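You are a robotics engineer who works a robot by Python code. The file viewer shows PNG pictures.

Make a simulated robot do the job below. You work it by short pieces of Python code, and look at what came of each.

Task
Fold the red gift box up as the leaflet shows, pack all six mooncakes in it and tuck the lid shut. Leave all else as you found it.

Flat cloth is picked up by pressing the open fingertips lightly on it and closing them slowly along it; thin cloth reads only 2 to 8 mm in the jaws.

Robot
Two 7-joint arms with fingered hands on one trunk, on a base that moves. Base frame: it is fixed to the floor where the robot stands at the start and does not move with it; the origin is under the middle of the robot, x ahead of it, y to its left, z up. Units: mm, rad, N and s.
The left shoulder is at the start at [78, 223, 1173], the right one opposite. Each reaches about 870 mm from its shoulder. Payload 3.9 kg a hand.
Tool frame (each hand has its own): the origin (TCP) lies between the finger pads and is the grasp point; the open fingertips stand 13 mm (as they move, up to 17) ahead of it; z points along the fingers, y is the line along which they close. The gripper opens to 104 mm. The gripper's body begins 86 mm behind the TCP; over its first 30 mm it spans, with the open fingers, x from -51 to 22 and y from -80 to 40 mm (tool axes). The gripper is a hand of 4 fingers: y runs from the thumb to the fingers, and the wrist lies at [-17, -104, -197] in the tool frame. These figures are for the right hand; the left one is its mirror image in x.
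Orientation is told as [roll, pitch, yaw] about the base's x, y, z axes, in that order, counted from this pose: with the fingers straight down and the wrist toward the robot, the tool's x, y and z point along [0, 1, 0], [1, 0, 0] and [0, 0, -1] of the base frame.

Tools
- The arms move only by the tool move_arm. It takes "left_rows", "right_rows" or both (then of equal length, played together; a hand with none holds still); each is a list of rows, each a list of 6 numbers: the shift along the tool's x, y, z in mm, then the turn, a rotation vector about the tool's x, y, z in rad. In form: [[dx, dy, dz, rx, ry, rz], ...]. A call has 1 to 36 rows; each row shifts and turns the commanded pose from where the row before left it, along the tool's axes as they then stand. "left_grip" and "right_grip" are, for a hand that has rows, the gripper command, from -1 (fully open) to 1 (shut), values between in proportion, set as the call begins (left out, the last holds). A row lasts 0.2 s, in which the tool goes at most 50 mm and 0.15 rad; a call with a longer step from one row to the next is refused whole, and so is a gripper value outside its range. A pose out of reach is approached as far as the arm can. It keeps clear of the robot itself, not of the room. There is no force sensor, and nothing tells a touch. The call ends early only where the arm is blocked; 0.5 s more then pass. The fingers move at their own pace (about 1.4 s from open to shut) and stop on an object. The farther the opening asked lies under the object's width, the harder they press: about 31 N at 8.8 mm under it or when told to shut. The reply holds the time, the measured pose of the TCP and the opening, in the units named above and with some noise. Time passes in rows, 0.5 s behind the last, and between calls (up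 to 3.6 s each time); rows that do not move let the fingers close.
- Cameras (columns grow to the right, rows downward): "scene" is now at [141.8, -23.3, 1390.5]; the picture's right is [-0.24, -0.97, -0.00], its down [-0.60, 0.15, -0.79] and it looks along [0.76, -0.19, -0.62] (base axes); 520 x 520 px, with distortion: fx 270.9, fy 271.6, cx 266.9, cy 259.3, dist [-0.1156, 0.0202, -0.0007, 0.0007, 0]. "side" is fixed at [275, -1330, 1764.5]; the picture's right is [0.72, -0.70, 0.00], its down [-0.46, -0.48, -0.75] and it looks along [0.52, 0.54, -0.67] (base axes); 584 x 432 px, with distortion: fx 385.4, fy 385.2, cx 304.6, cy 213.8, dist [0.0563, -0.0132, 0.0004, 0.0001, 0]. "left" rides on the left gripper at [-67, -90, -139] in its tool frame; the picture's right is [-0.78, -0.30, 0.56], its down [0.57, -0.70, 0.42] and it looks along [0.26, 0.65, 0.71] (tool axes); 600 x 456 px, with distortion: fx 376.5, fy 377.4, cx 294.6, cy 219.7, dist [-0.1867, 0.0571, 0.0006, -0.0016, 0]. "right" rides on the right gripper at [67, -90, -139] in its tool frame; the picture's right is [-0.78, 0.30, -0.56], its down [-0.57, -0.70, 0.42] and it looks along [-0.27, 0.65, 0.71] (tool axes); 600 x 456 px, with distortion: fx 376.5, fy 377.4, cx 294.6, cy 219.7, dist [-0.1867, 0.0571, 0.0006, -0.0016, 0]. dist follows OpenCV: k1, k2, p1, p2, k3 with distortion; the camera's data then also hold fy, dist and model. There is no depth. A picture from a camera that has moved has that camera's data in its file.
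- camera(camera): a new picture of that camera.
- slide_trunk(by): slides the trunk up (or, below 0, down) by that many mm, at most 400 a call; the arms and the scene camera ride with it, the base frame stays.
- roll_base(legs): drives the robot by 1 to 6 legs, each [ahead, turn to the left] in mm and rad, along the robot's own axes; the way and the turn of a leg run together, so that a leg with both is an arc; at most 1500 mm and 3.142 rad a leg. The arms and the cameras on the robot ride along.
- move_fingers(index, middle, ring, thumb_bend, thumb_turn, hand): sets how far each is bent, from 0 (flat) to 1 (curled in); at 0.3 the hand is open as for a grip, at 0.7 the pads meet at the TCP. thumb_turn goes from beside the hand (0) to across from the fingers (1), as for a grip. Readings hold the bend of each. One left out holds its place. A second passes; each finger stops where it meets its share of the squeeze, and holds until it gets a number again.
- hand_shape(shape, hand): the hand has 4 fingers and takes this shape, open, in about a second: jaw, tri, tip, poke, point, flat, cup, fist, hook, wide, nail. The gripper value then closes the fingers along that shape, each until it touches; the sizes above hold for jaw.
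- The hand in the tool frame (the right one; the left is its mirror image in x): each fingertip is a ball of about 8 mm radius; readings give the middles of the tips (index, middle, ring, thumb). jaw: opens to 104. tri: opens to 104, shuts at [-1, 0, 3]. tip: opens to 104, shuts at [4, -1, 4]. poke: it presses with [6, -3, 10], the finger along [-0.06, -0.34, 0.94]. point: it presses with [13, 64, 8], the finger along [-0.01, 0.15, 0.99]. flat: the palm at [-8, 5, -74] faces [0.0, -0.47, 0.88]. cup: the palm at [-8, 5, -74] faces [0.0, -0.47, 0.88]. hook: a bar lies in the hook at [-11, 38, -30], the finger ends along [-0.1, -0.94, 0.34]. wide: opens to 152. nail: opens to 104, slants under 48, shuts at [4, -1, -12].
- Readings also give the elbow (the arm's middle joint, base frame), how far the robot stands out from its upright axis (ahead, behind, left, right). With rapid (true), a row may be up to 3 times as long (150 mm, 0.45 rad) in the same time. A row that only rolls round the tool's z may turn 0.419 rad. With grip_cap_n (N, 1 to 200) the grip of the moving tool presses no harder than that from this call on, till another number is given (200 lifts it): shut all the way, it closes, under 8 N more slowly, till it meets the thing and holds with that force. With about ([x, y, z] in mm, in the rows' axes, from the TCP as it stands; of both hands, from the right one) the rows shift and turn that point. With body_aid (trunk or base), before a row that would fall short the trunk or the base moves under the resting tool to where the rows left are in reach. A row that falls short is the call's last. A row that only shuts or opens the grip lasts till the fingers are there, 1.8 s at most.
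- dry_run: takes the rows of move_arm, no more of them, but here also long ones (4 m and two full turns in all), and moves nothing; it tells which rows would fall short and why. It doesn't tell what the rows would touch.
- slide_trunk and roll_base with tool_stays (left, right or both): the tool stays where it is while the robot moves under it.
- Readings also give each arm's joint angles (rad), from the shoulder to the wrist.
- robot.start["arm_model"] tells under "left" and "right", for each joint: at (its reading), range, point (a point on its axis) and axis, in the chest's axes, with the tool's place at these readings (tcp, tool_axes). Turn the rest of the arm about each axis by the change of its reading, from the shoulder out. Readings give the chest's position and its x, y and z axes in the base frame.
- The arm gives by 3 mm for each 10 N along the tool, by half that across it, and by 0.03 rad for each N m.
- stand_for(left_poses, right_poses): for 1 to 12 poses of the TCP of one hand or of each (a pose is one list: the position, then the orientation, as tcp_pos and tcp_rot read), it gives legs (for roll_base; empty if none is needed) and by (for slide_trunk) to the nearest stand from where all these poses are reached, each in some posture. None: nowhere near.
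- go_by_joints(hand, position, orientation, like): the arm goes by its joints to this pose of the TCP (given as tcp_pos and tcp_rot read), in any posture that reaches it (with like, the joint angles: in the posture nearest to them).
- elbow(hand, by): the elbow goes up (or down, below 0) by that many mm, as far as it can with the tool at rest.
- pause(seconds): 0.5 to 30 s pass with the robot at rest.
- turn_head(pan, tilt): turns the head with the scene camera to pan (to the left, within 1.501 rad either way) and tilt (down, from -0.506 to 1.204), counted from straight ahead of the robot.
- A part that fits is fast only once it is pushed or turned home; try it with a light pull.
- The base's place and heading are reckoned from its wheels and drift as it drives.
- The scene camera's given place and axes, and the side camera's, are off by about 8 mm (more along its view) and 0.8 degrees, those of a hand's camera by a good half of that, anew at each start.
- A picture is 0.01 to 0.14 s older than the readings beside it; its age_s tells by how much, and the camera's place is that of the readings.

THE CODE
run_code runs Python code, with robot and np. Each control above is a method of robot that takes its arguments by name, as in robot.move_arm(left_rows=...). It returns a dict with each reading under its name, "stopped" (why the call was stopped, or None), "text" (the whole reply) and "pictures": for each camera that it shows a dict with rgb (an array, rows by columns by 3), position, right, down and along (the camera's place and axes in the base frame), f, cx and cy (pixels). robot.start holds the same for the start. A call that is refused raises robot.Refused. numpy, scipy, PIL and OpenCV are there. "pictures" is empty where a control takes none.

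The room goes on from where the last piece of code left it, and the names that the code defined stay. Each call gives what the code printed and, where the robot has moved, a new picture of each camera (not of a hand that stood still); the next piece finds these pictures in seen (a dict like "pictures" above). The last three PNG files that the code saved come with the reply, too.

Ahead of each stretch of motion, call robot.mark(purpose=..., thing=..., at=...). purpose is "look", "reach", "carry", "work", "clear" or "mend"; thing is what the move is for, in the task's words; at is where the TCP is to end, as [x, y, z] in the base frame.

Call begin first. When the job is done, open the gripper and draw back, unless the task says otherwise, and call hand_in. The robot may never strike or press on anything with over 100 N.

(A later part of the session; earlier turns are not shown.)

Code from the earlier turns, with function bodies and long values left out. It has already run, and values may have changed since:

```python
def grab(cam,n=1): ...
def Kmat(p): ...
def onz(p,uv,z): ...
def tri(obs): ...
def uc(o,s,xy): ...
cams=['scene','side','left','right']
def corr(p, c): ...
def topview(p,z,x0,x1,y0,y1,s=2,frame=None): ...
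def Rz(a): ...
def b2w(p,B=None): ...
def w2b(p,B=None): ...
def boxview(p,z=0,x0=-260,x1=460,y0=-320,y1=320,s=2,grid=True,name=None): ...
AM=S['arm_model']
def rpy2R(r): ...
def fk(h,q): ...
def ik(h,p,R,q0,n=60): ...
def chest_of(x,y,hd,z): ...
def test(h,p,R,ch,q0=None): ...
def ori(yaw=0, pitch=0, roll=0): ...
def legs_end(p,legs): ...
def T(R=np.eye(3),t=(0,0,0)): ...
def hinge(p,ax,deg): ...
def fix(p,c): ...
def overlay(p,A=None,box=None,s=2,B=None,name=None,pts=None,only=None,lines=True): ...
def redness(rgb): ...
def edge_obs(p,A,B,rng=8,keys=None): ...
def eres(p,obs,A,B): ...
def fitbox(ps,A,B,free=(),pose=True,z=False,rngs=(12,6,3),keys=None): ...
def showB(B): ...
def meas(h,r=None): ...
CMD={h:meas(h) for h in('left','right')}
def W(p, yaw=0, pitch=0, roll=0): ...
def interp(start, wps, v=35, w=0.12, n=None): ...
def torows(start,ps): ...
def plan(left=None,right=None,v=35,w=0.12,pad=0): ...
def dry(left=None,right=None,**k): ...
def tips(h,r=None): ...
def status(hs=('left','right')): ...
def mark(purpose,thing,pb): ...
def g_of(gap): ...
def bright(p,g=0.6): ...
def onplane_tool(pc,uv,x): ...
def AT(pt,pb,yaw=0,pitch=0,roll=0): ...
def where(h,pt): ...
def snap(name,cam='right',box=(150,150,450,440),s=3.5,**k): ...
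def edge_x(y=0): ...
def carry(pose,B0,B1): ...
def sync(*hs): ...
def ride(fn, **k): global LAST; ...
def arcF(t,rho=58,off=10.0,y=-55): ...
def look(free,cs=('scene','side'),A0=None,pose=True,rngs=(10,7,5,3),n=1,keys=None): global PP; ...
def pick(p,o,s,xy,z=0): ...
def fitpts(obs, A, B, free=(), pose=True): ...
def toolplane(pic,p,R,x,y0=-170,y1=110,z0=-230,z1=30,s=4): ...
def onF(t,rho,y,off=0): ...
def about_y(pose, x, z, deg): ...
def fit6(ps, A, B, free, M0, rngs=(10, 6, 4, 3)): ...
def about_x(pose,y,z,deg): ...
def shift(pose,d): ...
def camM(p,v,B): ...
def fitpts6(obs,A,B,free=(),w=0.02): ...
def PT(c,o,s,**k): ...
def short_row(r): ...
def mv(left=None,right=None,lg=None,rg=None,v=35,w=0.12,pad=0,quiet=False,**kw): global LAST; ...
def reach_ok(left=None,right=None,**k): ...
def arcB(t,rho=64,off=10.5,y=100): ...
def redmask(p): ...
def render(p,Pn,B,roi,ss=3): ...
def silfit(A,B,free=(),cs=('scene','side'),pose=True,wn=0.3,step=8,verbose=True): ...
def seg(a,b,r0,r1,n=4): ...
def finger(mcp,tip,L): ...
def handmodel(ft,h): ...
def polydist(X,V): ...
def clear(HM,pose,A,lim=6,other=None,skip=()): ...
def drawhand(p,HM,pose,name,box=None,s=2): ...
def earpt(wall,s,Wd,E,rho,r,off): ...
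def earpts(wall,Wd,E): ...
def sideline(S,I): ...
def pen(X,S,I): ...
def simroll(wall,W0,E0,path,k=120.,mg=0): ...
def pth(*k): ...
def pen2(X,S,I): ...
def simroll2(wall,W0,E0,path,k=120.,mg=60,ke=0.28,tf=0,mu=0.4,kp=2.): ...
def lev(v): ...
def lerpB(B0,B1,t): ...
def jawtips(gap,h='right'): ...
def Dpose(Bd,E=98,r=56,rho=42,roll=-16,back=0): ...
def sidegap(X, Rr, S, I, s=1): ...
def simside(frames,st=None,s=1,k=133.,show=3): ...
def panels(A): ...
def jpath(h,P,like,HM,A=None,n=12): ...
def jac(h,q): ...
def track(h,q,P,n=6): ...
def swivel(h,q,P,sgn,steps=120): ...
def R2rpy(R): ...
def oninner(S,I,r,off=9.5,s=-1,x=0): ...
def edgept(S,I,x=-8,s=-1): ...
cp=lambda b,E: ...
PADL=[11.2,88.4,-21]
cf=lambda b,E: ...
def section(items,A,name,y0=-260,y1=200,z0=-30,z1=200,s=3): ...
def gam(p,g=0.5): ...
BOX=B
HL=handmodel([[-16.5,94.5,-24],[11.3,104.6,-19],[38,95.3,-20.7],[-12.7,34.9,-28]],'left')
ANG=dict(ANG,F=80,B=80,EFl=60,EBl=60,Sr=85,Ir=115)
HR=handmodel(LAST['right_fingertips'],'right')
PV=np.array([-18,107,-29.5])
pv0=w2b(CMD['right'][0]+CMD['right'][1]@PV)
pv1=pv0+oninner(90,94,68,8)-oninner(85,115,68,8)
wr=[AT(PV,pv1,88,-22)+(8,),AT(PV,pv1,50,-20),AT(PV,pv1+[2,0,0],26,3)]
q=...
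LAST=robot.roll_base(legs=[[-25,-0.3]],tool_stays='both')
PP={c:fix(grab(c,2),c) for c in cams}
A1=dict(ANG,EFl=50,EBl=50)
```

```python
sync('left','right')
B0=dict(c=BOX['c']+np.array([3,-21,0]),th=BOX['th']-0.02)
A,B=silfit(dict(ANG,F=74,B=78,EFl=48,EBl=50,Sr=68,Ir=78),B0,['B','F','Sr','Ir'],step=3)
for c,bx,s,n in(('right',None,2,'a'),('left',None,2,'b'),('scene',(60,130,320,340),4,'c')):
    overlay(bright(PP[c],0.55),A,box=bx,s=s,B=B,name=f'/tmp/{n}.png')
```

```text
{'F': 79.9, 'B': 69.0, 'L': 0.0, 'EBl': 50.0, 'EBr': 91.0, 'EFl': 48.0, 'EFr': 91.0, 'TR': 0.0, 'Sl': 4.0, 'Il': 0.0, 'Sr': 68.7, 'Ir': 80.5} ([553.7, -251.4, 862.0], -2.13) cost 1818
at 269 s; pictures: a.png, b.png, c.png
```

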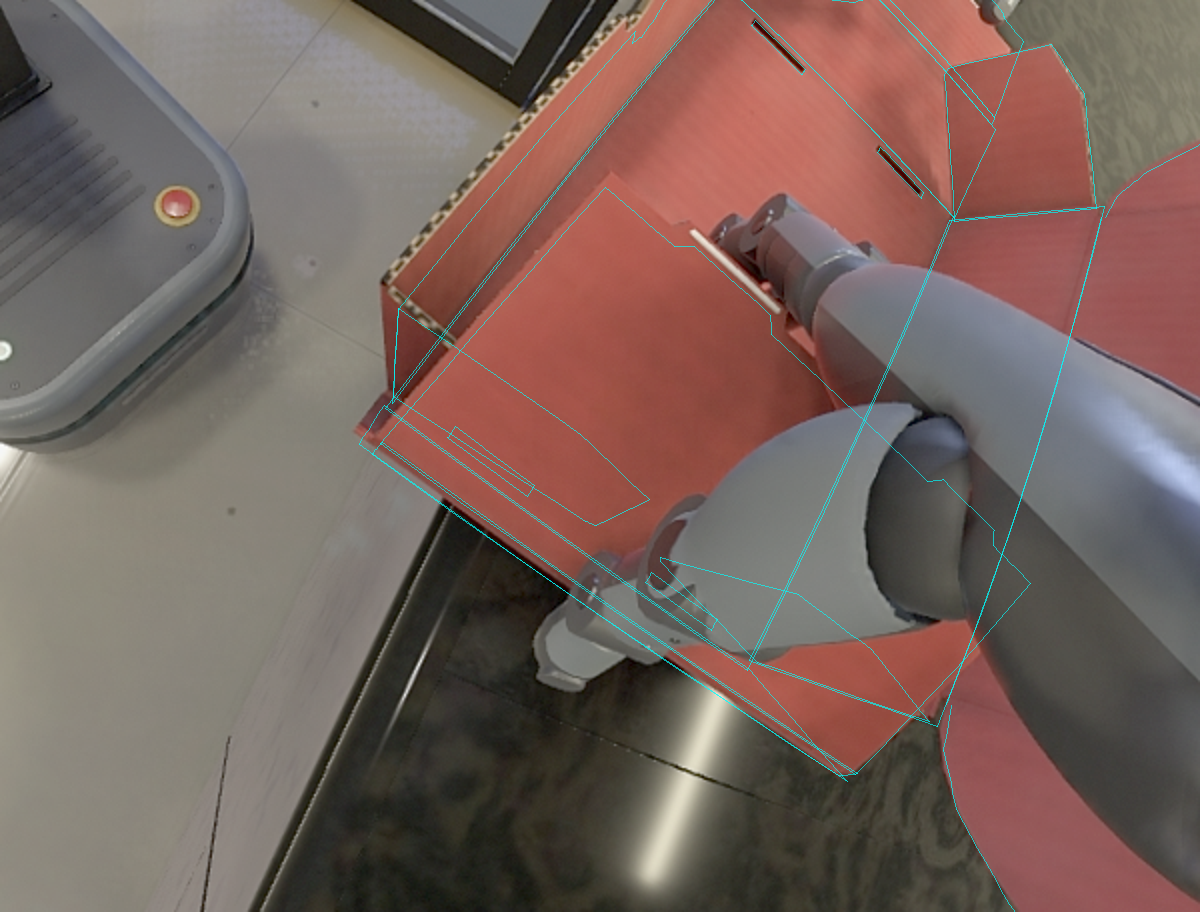

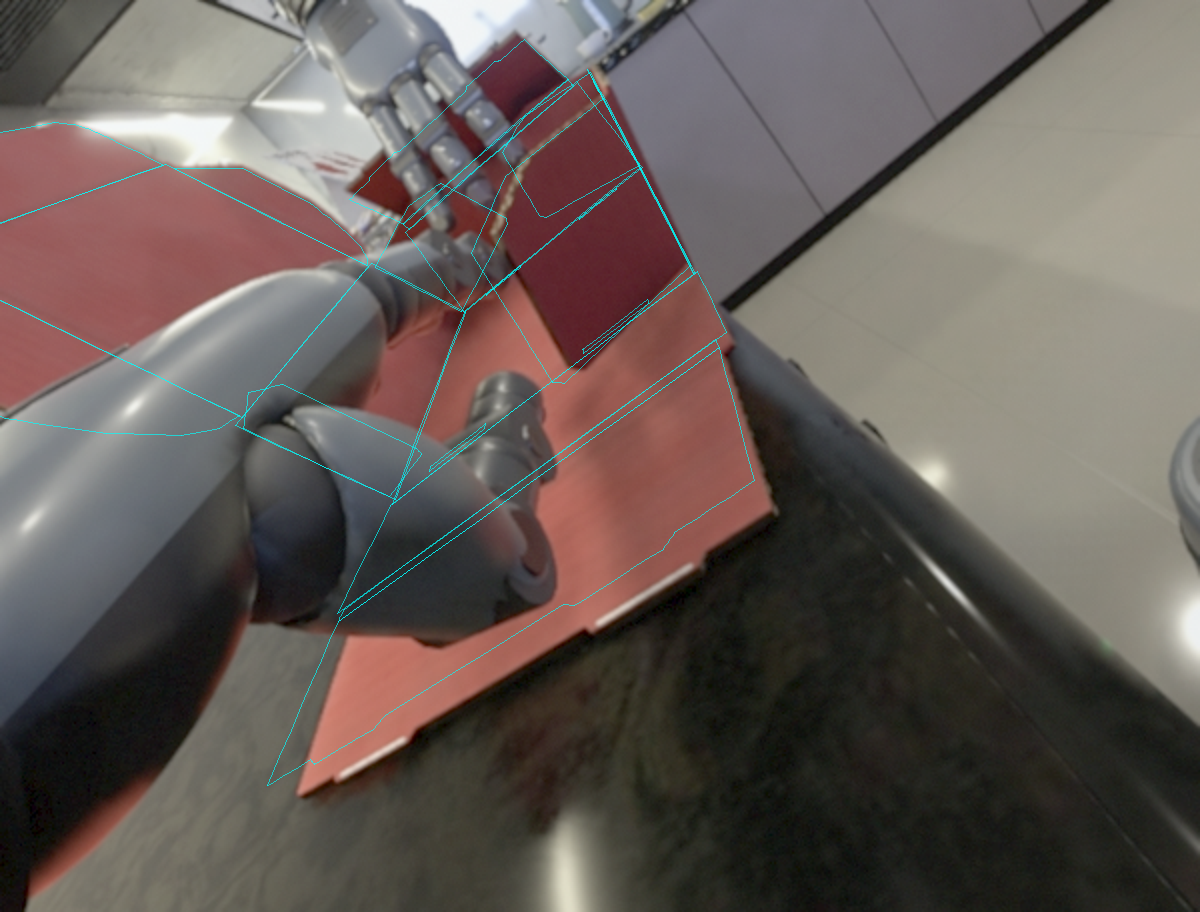

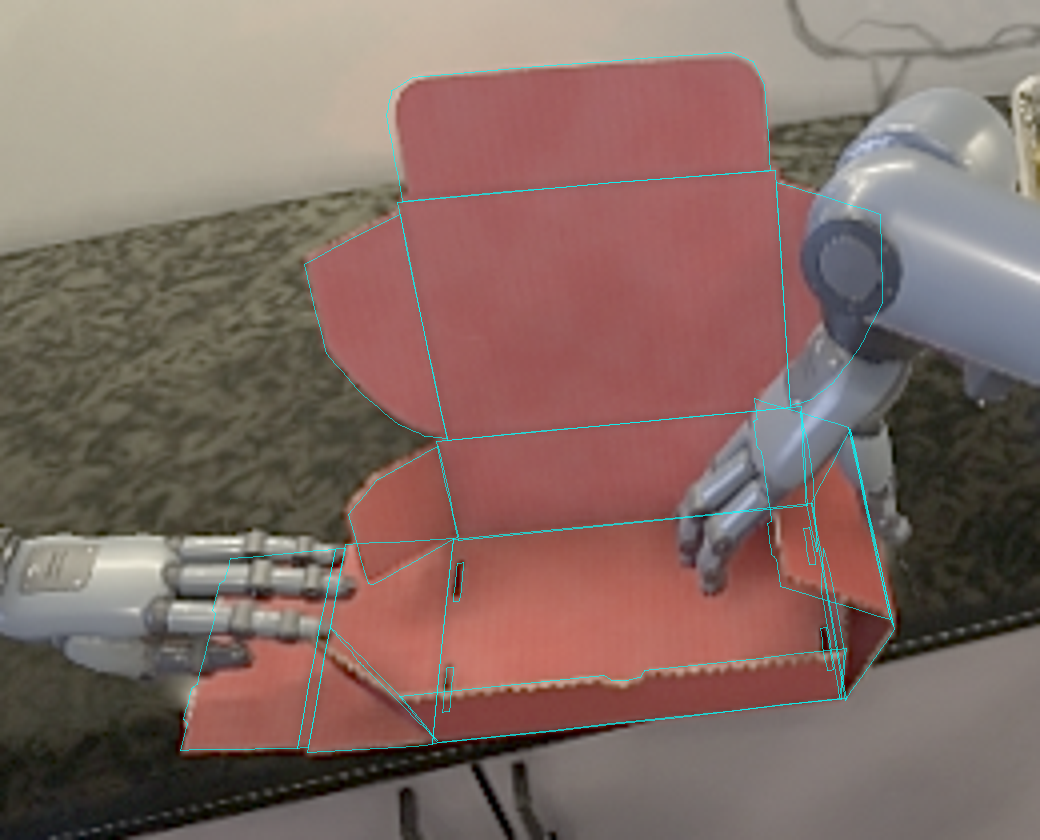

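```python
BOX=B; ANG=dict(A,F=75,EFl=42,Sr=69,Ir=78)
status(); print(LAST['right_fingertips'],LAST['left_fingertips'])
HR=handmodel([[17,96,-26],[-10.5,105.5,-21],[-39,97,-24],[2.9,-12.5,5.2]],'right')
RT=np.array([-39,97,-24.]); TH=np.array([2.9,-12.5,5.2])
wr=[shift(CMD['right'],(0,2,30))+(20,),shift(CMD['right'],(0,2,80)),AT(RT,(-2,-85,145),45,-12),AT(TH,(-122,-88,90),16,6),AT(TH,(-120,-88,64),14,14)+(20,)]
ch=(np.array(LAST['chest position']),np.array(LAST['chest axes']).T)
q=np.array(LAST['right_joint angles'])
for P in interp(CMD['right'],wr,w=0.14):
    q,e=track('right',q,P); X=w2b(P[0]+np.array([RT,TH])@P[1].T).round()
    print(q.round(2),round(e,3),X.tolist(),clear(HR,P,ANG,lim=6))
print(reach_ok(right=wr,w=0.14))
print(panels(ANG)['EBl'].round(1),PADL)
```

```text
left tcp [-21.6 256.2  -2.9] err [0. 0. 0.] [0. 0. 0.] gap 44.7 tips [[-36.1, 178.8, 55.8], [-7.7, 168.6, 58.5], [18.4, 179.8, 56.1], [-33.9, 235.4, 36.9]] elbow [-343.  402.  213.]
right tcp [ -13.9 -144.7   70.6] err [0. 0. 0.] [0. 0. 0.] gap 95.6 tips [[-33.2, -51.8, 59.8], [-6.5, -41.0, 53.5], [21.8, -39.0, 59.8], [-16.0, -159.7, 70.9]] elbow [-257. -408.  270.]
[[16.4, 90.8, -24.9], [-10.6, 102.4, -22.8], [-39.0, 101.0, -29.0], [2.6, -13.9, 5.3]] [[-16.5, 94.2, -22.1], [11.6, 105.3, -20.0], [38.0, 94.8, -22.0], [-12.7, 34.9, -28.0]]
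[ 1.1  0.6 -1.   1.7  1.4 -1.5 -0.6] 0.0 [[22.0, -44.0, 72.0], [-16.0, -157.0, 85.0]] 
[ 1.1  0.6 -1.   1.7  1.4 -1.5 -0.6] 0.0 [[22.0, -43.0, 87.0], [-16.0, -156.0, 100.0]] 
[ 1.1  0.7 -0.9  1.7  1.4 -1.6 -0.6] 0.0 [[22.0, -43.0, 112.0], [-16.0, -156.0, 125.0]] 
[ 1.1  0.7 -0.9  1.7  1.5 -1.6 -0.6] 0.0 [[22.0, -43.0, 137.0], [-16.0, -156.0, 150.0]] 
[ 1.1  0.7 -0.9  1.8  1.4 -1.6 -0.4] 0.0 [[21.0, -46.0, 138.0], [-33.0, -153.0, 149.0]] 
[ 1.1  0.7 -0.9  1.9  1.4 -1.5 -0.2] 0.0 [[19.0, -50.0, 140.0], [-49.0, -150.0, 147.0]] 
[ 1.   0.8 -0.9  2.   1.3 -1.5 -0. ] 0.0 [[16.0, -57.0, 141.0], [-65.0, -147.0, 145.0]] 
[ 1.   0.8 -0.9  2.1  1.3 -1.5  0.1] 0.0 [[12.0, -65.0, 143.0], [-81.0, -143.0, 143.0]] 
[ 0.9  0.8 -0.8  2.2  1.2 -1.4  0.3] 0.0 [[6.0, -74.0, 144.0], [-96.0, -139.0, 141.0]] 
[ 0.9  0.9 -0.8  2.3  1.1 -1.4  0.5] 0.0 [[-2.0, -85.0, 145.0], [-112.0, -135.0, 139.0]] 
[ 0.8  0.9 -0.9  2.3  0.9 -1.4  0.6] 0.0 [[-0.0, -87.0, 143.0], [-114.0, -126.0, 129.0]] 
[ 0.8  0.9 -0.9  2.4  0.8 -1.4  0.7] 0.0 [[-0.0, -90.0, 140.0], [-116.0, -117.0, 119.0]] 
[ 0.7  0.8 -1.   2.4  0.6 -1.4  0.9] 0.0 [[-2.0, -93.0, 137.0], [-118.0, -107.0, 110.0]] 
[ 0.7  0.8 -1.1  2.4  0.4 -1.4  1. ] 0.0 [[-4.0, -96.0, 134.0], [-120.0, -98.0, 100.0]] 
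[ 0.6  0.8 -1.1  2.4  0.2 -1.4  1.1] 0.0 [[-9.0, -99.0, 130.0], [-122.0, -88.0, 90.0]] 
[ 0.6  0.8 -1.2  2.4  0.1 -1.4  1.2] 0.0 [[-11.0, -102.0, 125.0], [-121.0, -88.0, 77.0]] 
[ 0.5  0.8 -1.2  2.3 -0.1 -1.3  1.2] 0.0 [[-14.0, -105.0, 119.0], [-120.0, -88.0, 64.0]] ringtip/Ir 6
True
[[ 80.1 119.9   2.2]
 [ 28.9 165.8  21.8]
 [ 27.5 168.   25. ]
 [ 45.2 168.   71.2]
 [ 67.  152.3  76.3]
 [104.2 119.9  65.2]] [11.2, 88.4, -21]
at 269 s; pictures: scene, side
```

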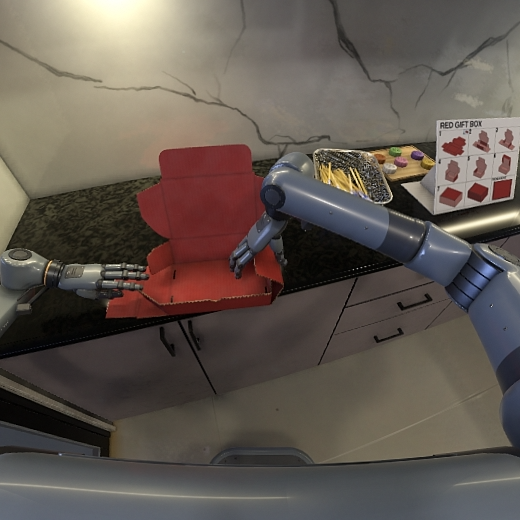

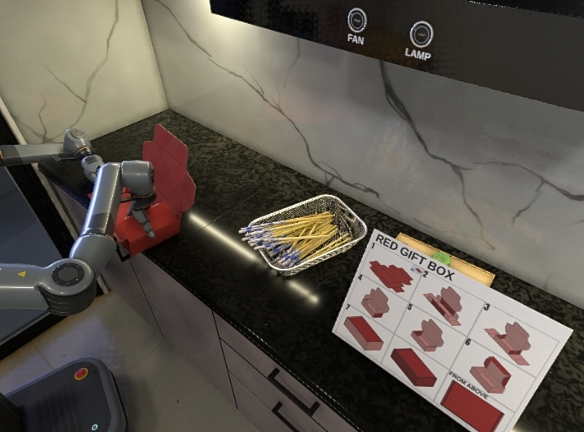

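```python
def eartop(k,Wd,E,rho=36):
    V=panels(dict(ANG,**{k[1]:Wd,k:E}))[k]; return V[5]+rho/50.5*(V[4]-V[5])
PADR=np.array([37,83,-21.])
print(eartop('EBl',69,50),eartop('EBl',80,62),eartop('EBl',90,75))
wr=[shift(CMD['right'],(0,2,30))+(20,),shift(CMD['right'],(0,2,84)),AT(RT,(-2,-85,152),45,-12),AT(TH,(-122,-88,100),16,8)]
wl=[shift(CMD['left'],(0,-4,42))+(21,),AT(PADR,eartop('EBl',69,50)+[0,0,20],-102,24)]
for P in interp(CMD['left'],wl): print(clear(HL,P,ANG,lim=6))
if reach_ok(left=wl,right=wr,w=0.14):
    mark('mend','gift box (new hold on the front wall, back wall and right inner wall)',w2b(wr[-1][0]))
    mv(left=wl,right=wr,w=0.14)
print(LAST['right_fingertips'],LAST['left_fingertips'],LAST['right_joint angles'])
PP={c:fix(grab(c,2),c) for c in cams}
A,B=silfit(ANG,BOX,['B','F','Sr','Ir'],step=3)
for c,bx,s,n in(('right',None,2,'a'),('left',None,2,'b'),('scene',(60,130,320,340),4,'c')):
    overlay(bright(PP[c],0.55),A,box=bx,s=s,B=B,name=f'/tmp/{n}.png')
```

```text
[ 77.8 143.   73.1] [ 59.7 136.7  72.1] [ 44.5 129.   67.6]
indextip/EFl 2





left tcp [ 56.7 215.   40.5] err [ 1.1 -1.5  0.4] [-0.1 -0.1 -0.1] gap 44.7 tips [[24.3, 143.2, 99.1], [49.5, 126.6, 101.7], [77.5, 131.2, 99.3], [39.9, 197.7, 80.3]] elbow [-224.  326.  241.]
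right tcp [-110.1  -88.6  108.6] err [-0.1 -1.   1.7] [ 0.3 -0.2  0. ] gap 86.7 tips [[-39.2, -52.3, 136.8], [-22.5, -74.6, 132.6], [-6.8, -100.0, 151.0], [-125.7, -89.9, 101.8]] elbow [-350. -455.  194.]
[[15.4, 81.4, -16.6], [-10.7, 90.6, -11.2], [-39.4, 101.3, -28.3], [3.0, -16.1, 4.5]] [[-16.5, 94.2, -22.1], [11.6, 105.3, -20.0], [38.0, 94.8, -22.0], [-12.7, 34.9, -28.0]] [0.634, 0.768, -1.103, 2.409, 0.216, -1.435, 1.115]
{'F': 78.6, 'B': 68.8, 'L': 0.0, 'EBl': 50.0, 'EBr': 91.0, 'EFl': 42.0, 'EFr': 91.0, 'TR': 0.0, 'Sl': 4.0, 'Il': 0.0, 'Sr': 73.0, 'Ir': 76.9} ([553.4, -250.3, 862.0], -2.66) cost 1417
at 273 s; pictures: scene, right, left, side, a.png, b.png, c.png
```

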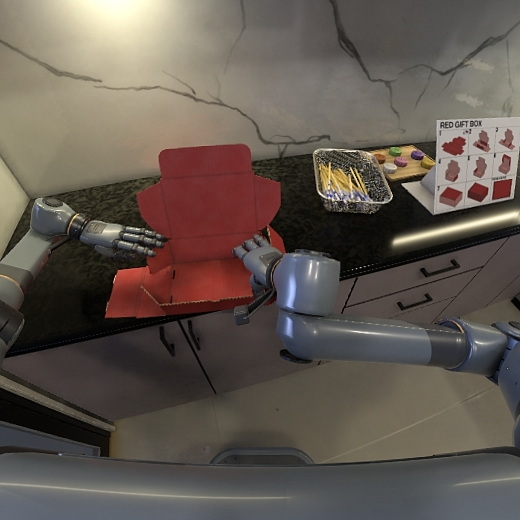

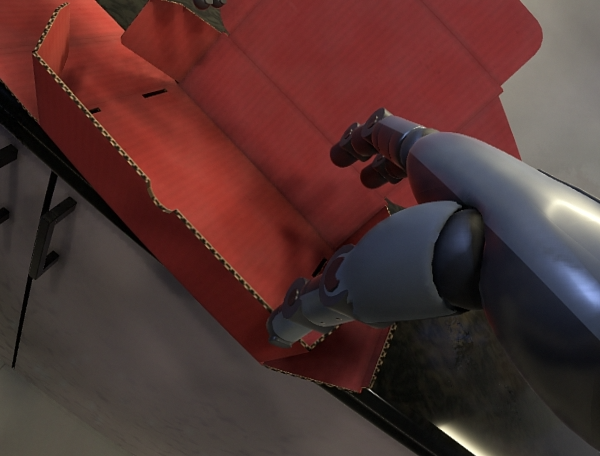

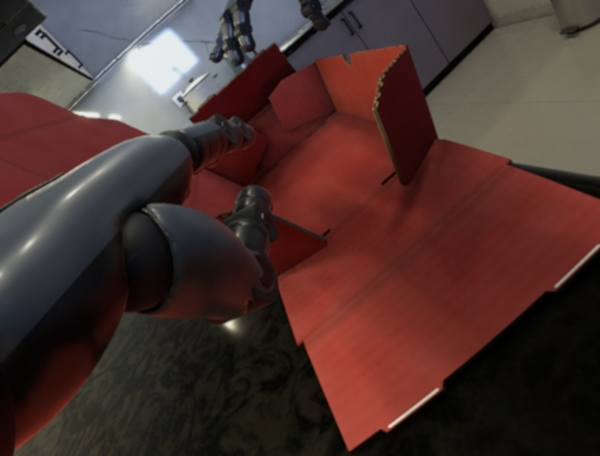

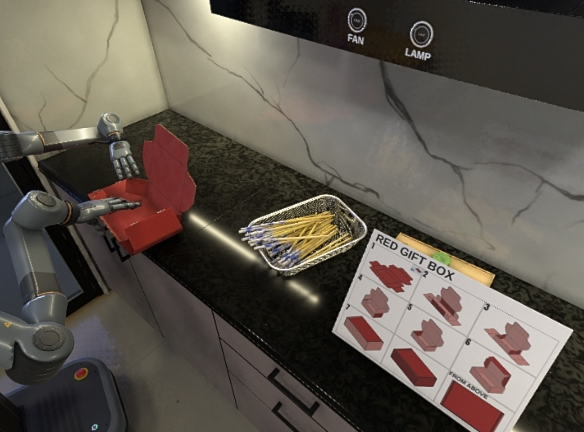

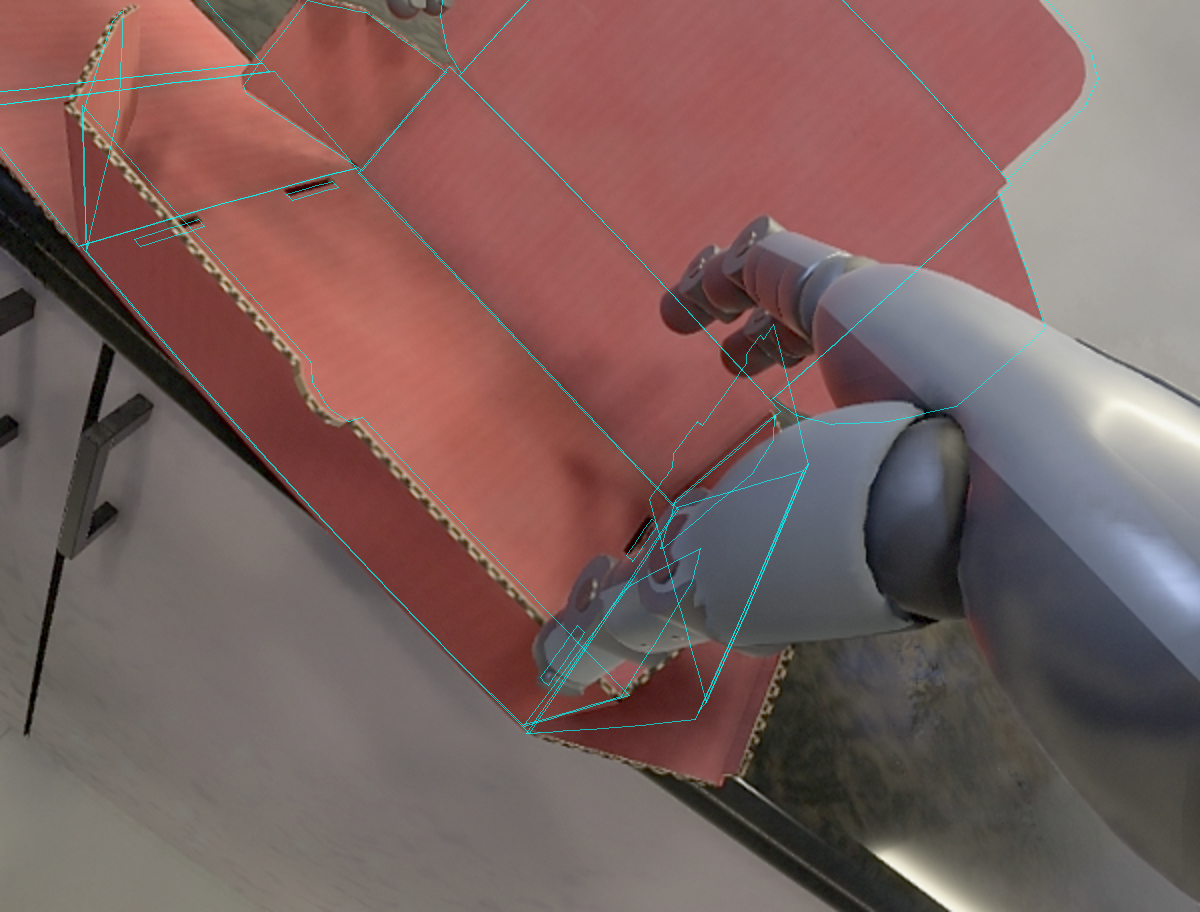

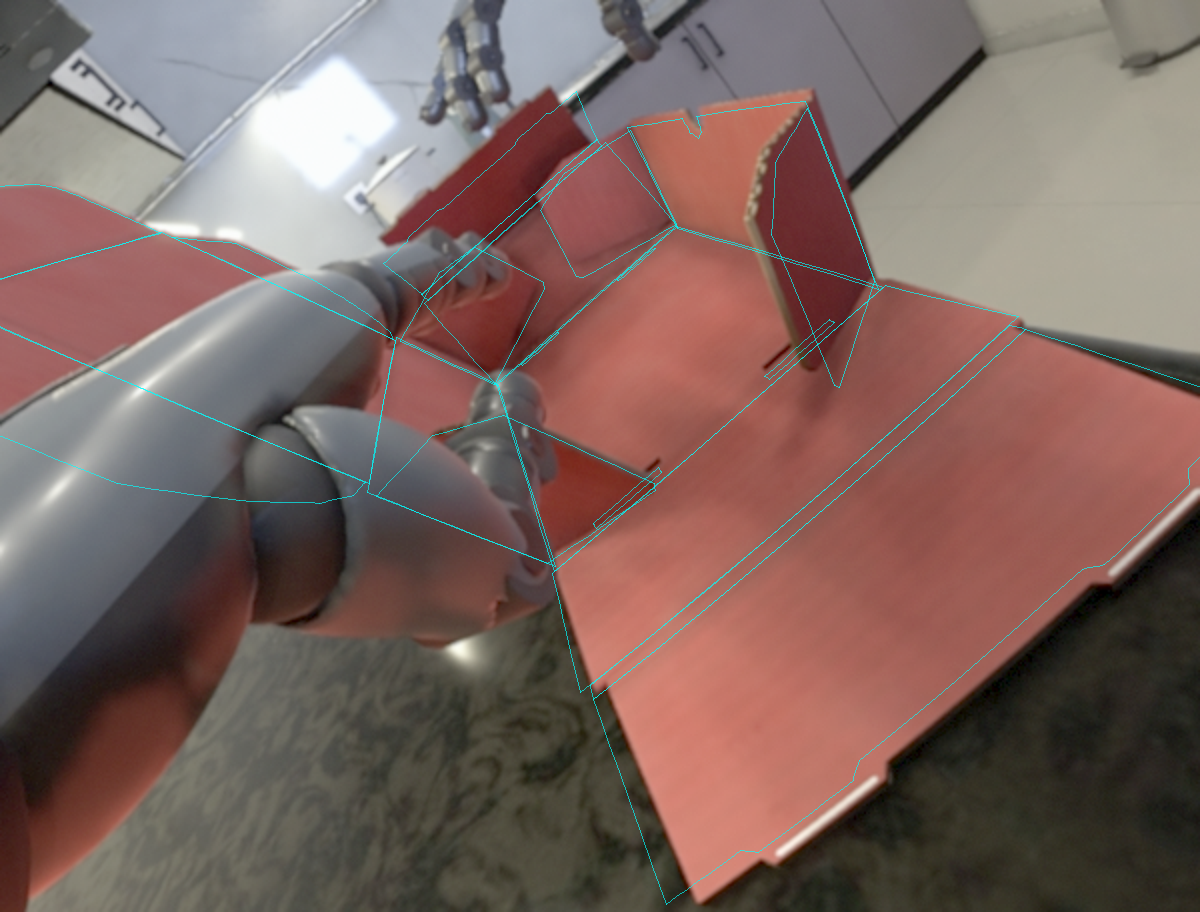

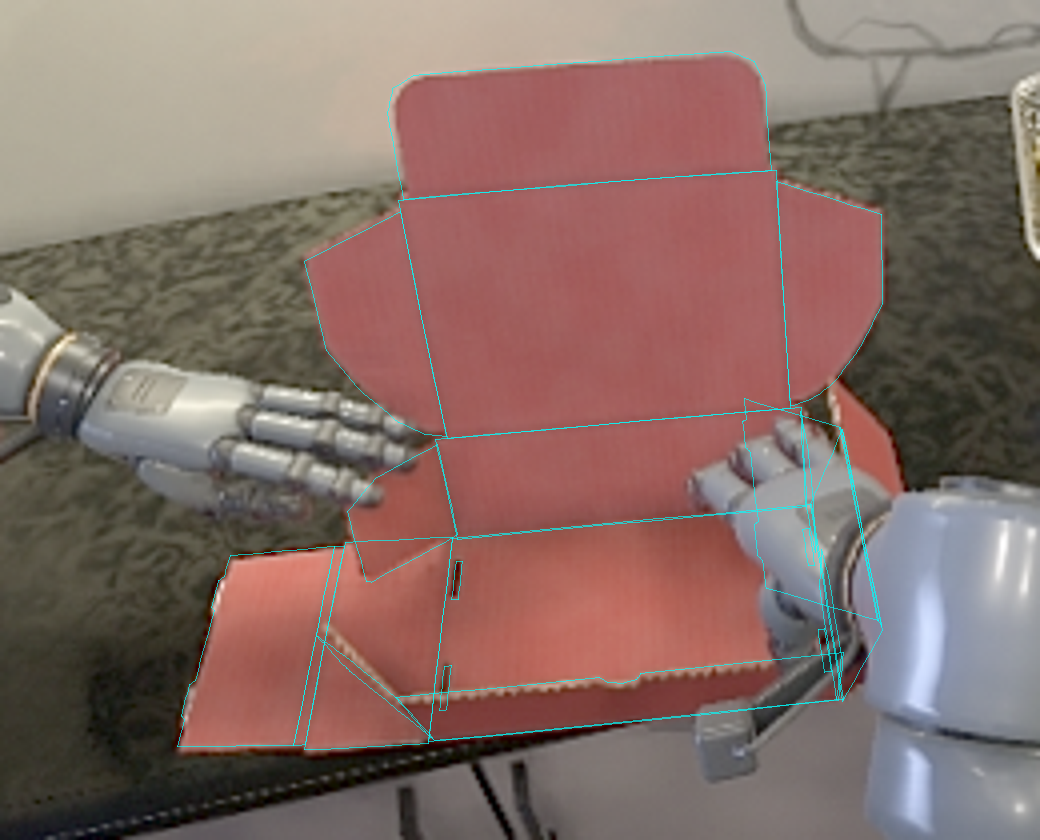

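```python
BOX=B
obs=PT('left',(0,0),2,Ir_1=(552,87),Ir_10=(382,243),F_2=(812,92),F_8=(630,125),EFl_3=(750,217),EFl_2=(808,368),EFr_3=(538,197),EFr_2=(570,262))+PT('right',(0,0),2,Sr_0=(528,733),Sr_1=(722,782),F_2=(68,102),EFl_3=(132,7),EBl_2=(243,72),floor_2=(360,166))+PT('scene',(60,130),4,Ir_10=(835,378))
A,B=fitpts(obs,dict(A,Sr=58,Ir=62),BOX,['F','Sr','Ir','EFl','EFr','EBl'])
for c,bx,s,n in(('right',None,2,'a'),('left',None,2,'b'),('side',(70,110,210,270),6,'c')):
    overlay(bright(PP[c],0.55),A,box=bx,s=s,B=B,name=f'/tmp/{n}.png')
```

```text
{'F': 74.1, 'B': 68.8, 'L': 0.0, 'EBl': 34.7, 'EBr': 91.0, 'EFl': 47.6, 'EFr': 73.6, 'TR': 0.0, 'Sl': 4.0, 'Il': 0.0, 'Sr': 48.7, 'Ir': 74.2} ([554.2, -250.2, 862.0], -2.48) res 4.7
at 273 s; pictures: a.png, b.png, c.png
```

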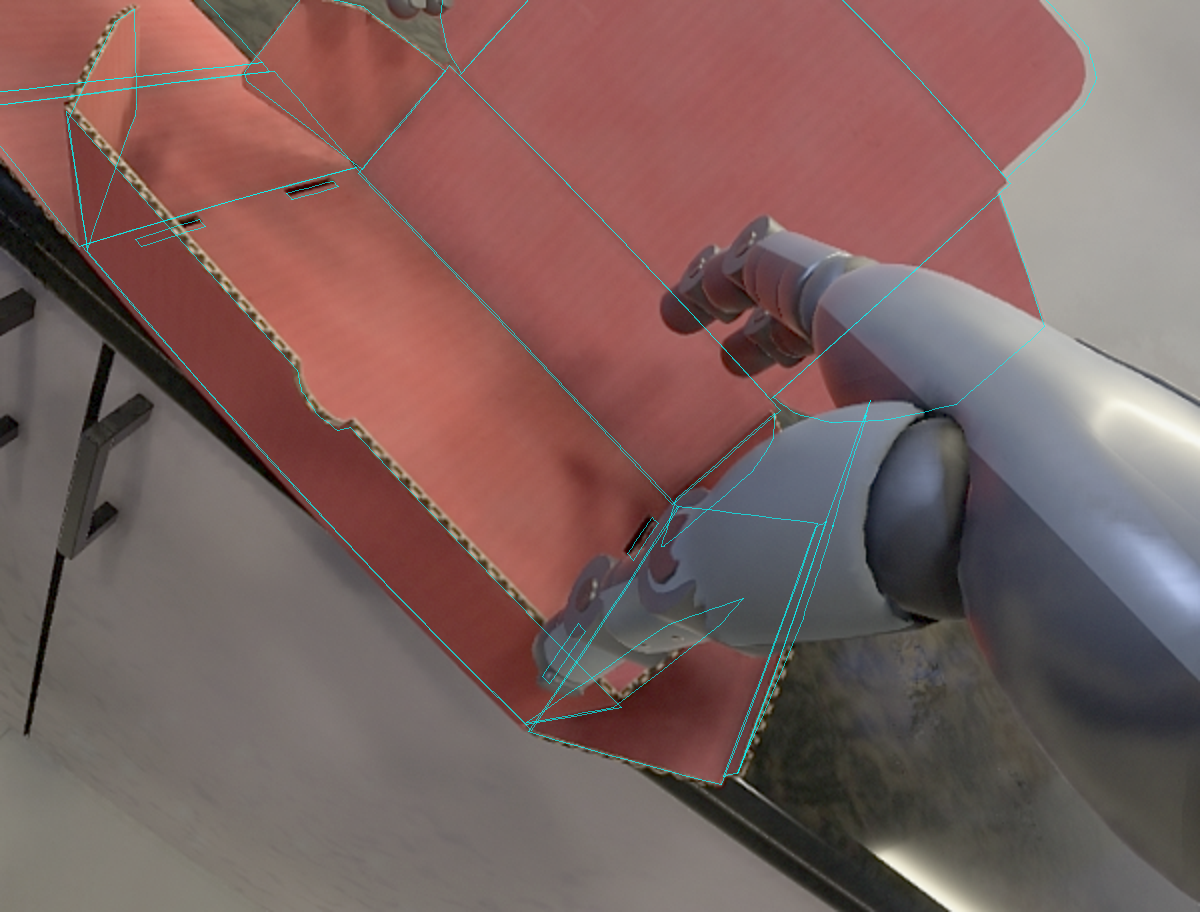

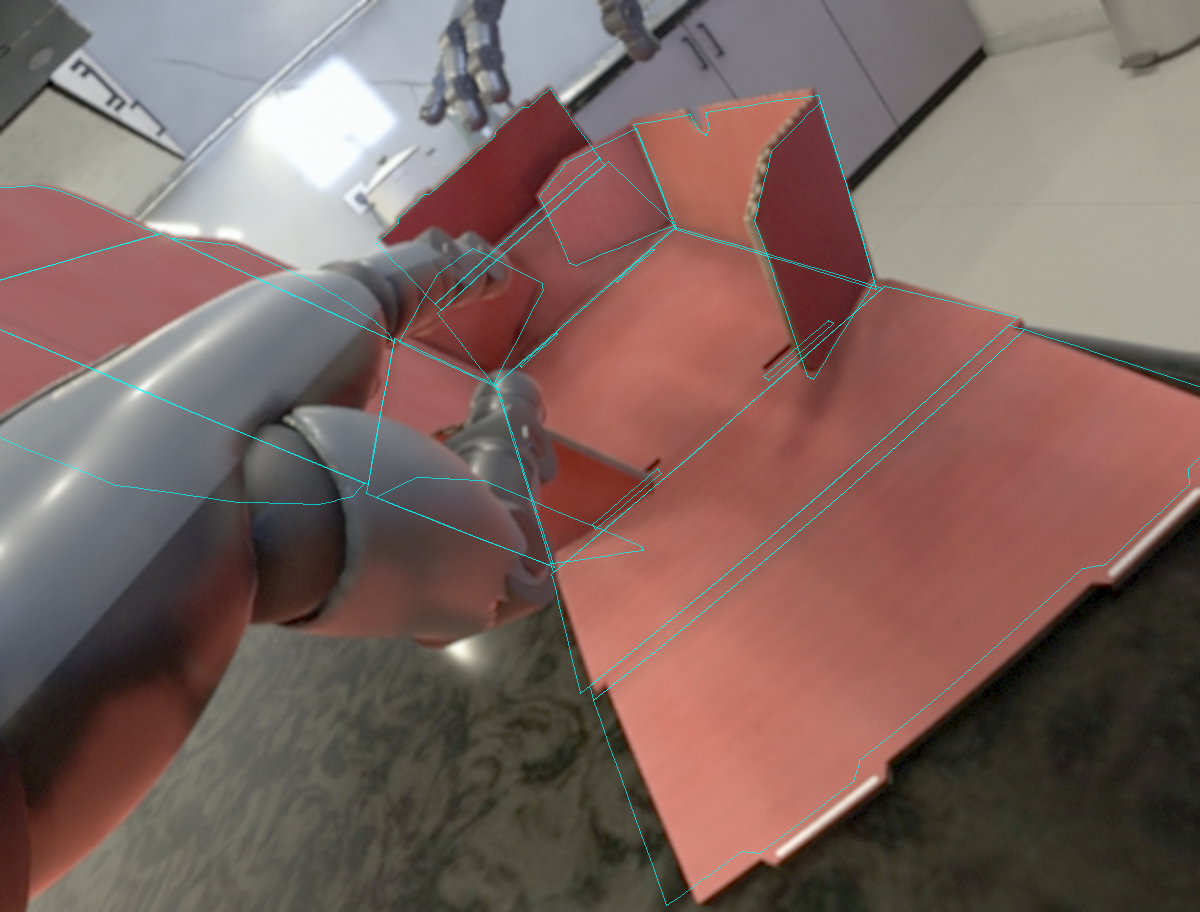

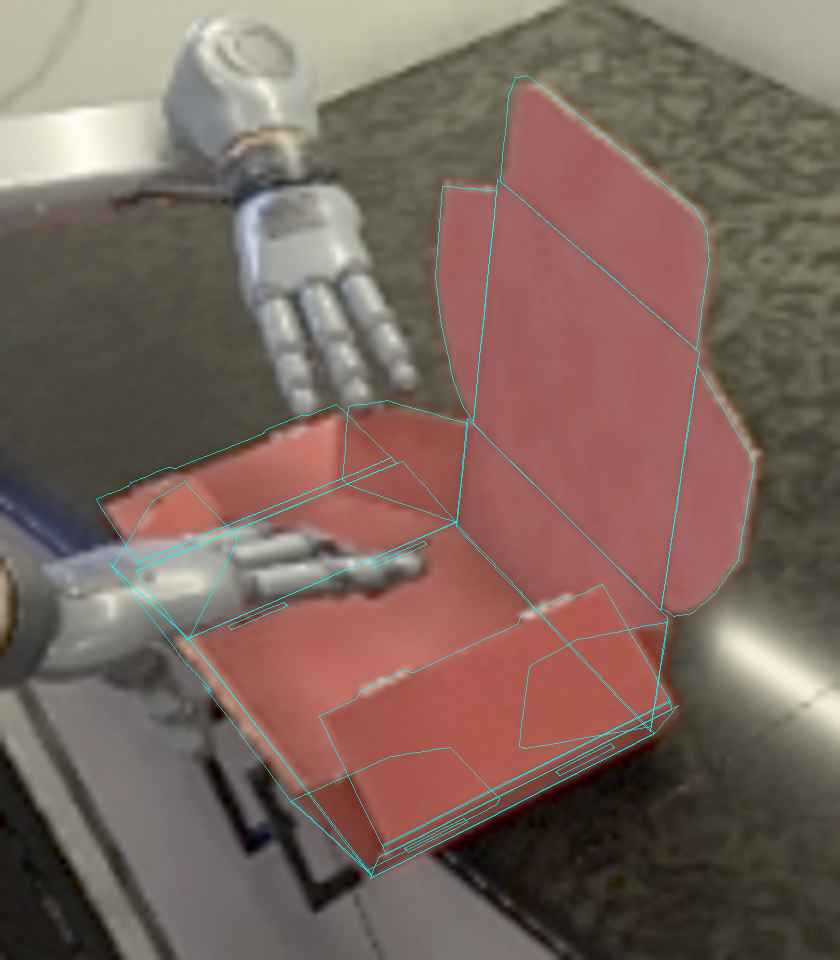

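```python
BOX=B; ANG=dict(A,EBl=50,EBr=85)
LAST=robot.move_fingers(hand='right',index=0,middle=0,ring=0.22,thumb_bend=0.55)
print(LAST['right_bend'],LAST['right_fingertips'])
RT=np.array([-36,70,-4.]); TH=np.array([0,-30,4.])
HR=handmodel([[17,96,-26],[-10.5,105.5,-21],RT,TH],'right')
print(oninner(49,74,50,22,-1,-12),oninner(70,80,50,9.5),oninner(90,90,50,9.5))
wr=[AT(RT,(-14,-125,142),14,14),AT(RT,(-16,-162,138),12,20),AT(RT,oninner(49,74,50,20,-1,-16),12,24)+(14,)]
e0=eartop('EBl',69,50)
wl=[AT(PADR,e0+[0,0,4],-102,24)+(6,),AT(PADR,e0+[-2,0,-2],-102,24)+(3,)]
for P in interp(CMD['right'],wr): print(w2b(P[0]+np.array([RT,TH])@P[1].T).round().tolist(),clear(HR,P,ANG,lim=10))
print(clear(HL,wl[-1],ANG,lim=8), reach_ok(left=wl,right=wr))
```

```text
[0.11, 0.13, 0.03, 0.0, 1.0] [[15.5, 85.1, -16.9], [-10.6, 89.3, -9.4], [-38.1, 93.4, -17.5], [2.5, -18.6, 5.1]]
[ -12.  -163.6  114.9] [   0.  -108.1  107.3] [  0.  -69.3  86.4]
[[-14.0, -125.0, 142.0], [-115.0, -113.0, 110.0]] 
[[-15.0, -143.0, 140.0], [-114.0, -129.0, 103.0]] 
[[-16.0, -162.0, 138.0], [-113.0, -146.0, 96.0]] 
[[-16.0, -162.0, 130.0], [-112.0, -146.0, 86.0]] 
[[-16.0, -162.0, 122.0], [-111.0, -145.0, 76.0]] 
[[-16.0, -162.0, 114.0], [-110.0, -145.0, 66.0]] 
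ringtip/EBl -1, ring/EBl -1 True
at 274 s; pictures: scene, right, side
```

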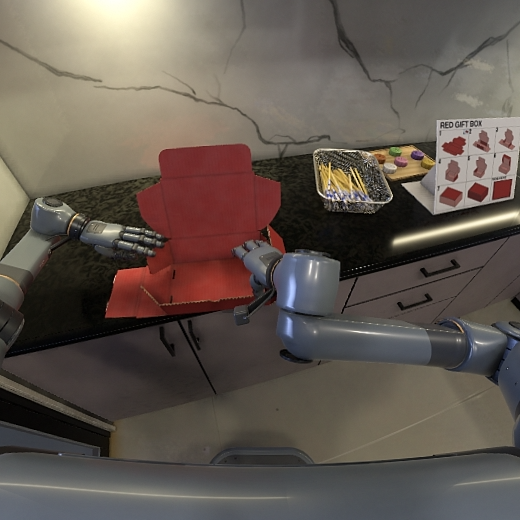

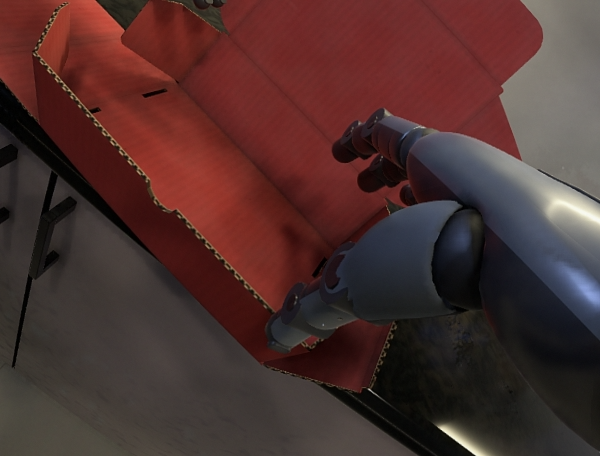

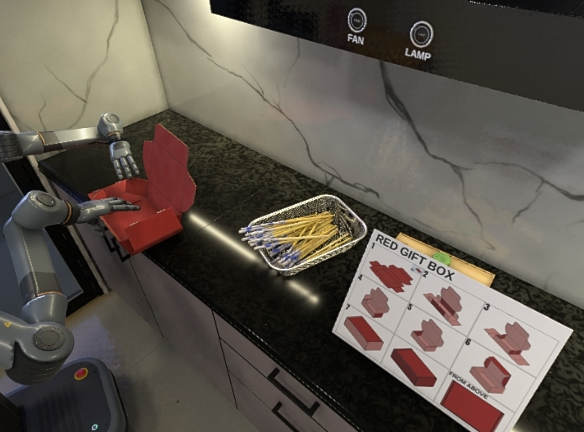

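```python
mark('reach','right inner wall and back-left ear of the gift box',w2b(wr[1][0]))
mv(left=wl,right=wr[:2],grip_cap_n=200)
print(LAST['right_bend'],LAST['right_fingertips'],LAST['left_fingertips'])
PP={c:fix(grab(c,1),c) for c in cams}
for c,bx,s,n in(('right',None,2,'a'),('left',None,2,'b'),('scene',(60,130,320,340),4,'c')):
    overlay(bright(PP[c],0.55),box=bx,s=s,name=f'/tmp/{n}.png')
```

```text
left tcp [ 54.  215.1  20.2] err [ 0.5 -1.5  2.1] [-0.1  0.   0.2] gap 44.7 tips [[22.1, 143.1, 78.8], [47.4, 126.5, 81.4], [75.4, 131.3, 78.9], [37.4, 197.6, 60.0]] elbow [-225.  314.  236.]
right tcp [ -85.7 -138.9  111.9] err [0.8 1.3 1.6] [ 0.1 -0.2  0.1] gap 127.7 tips [[-10.6, -105.4, 167.2], [6.5, -130.1, 165.8], [-14.5, -160.8, 139.7], [-123.3, -148.7, 92.6]] elbow [-402. -498.  201.]
[0.0, 0.0, 0.22, 0.32, 1.0] [[17.1, 94.6, -24.0], [-10.7, 105.0, -18.8], [-36.3, 70.7, -3.7], [-1.7, -43.1, 4.7]] [[-16.5, 94.2, -22.1], [11.6, 105.3, -20.0], [38.0, 94.8, -22.0], [-12.7, 34.9, -28.0]]
at 276 s; pictures: scene, right, left, side, a.png, b.png, c.png
```

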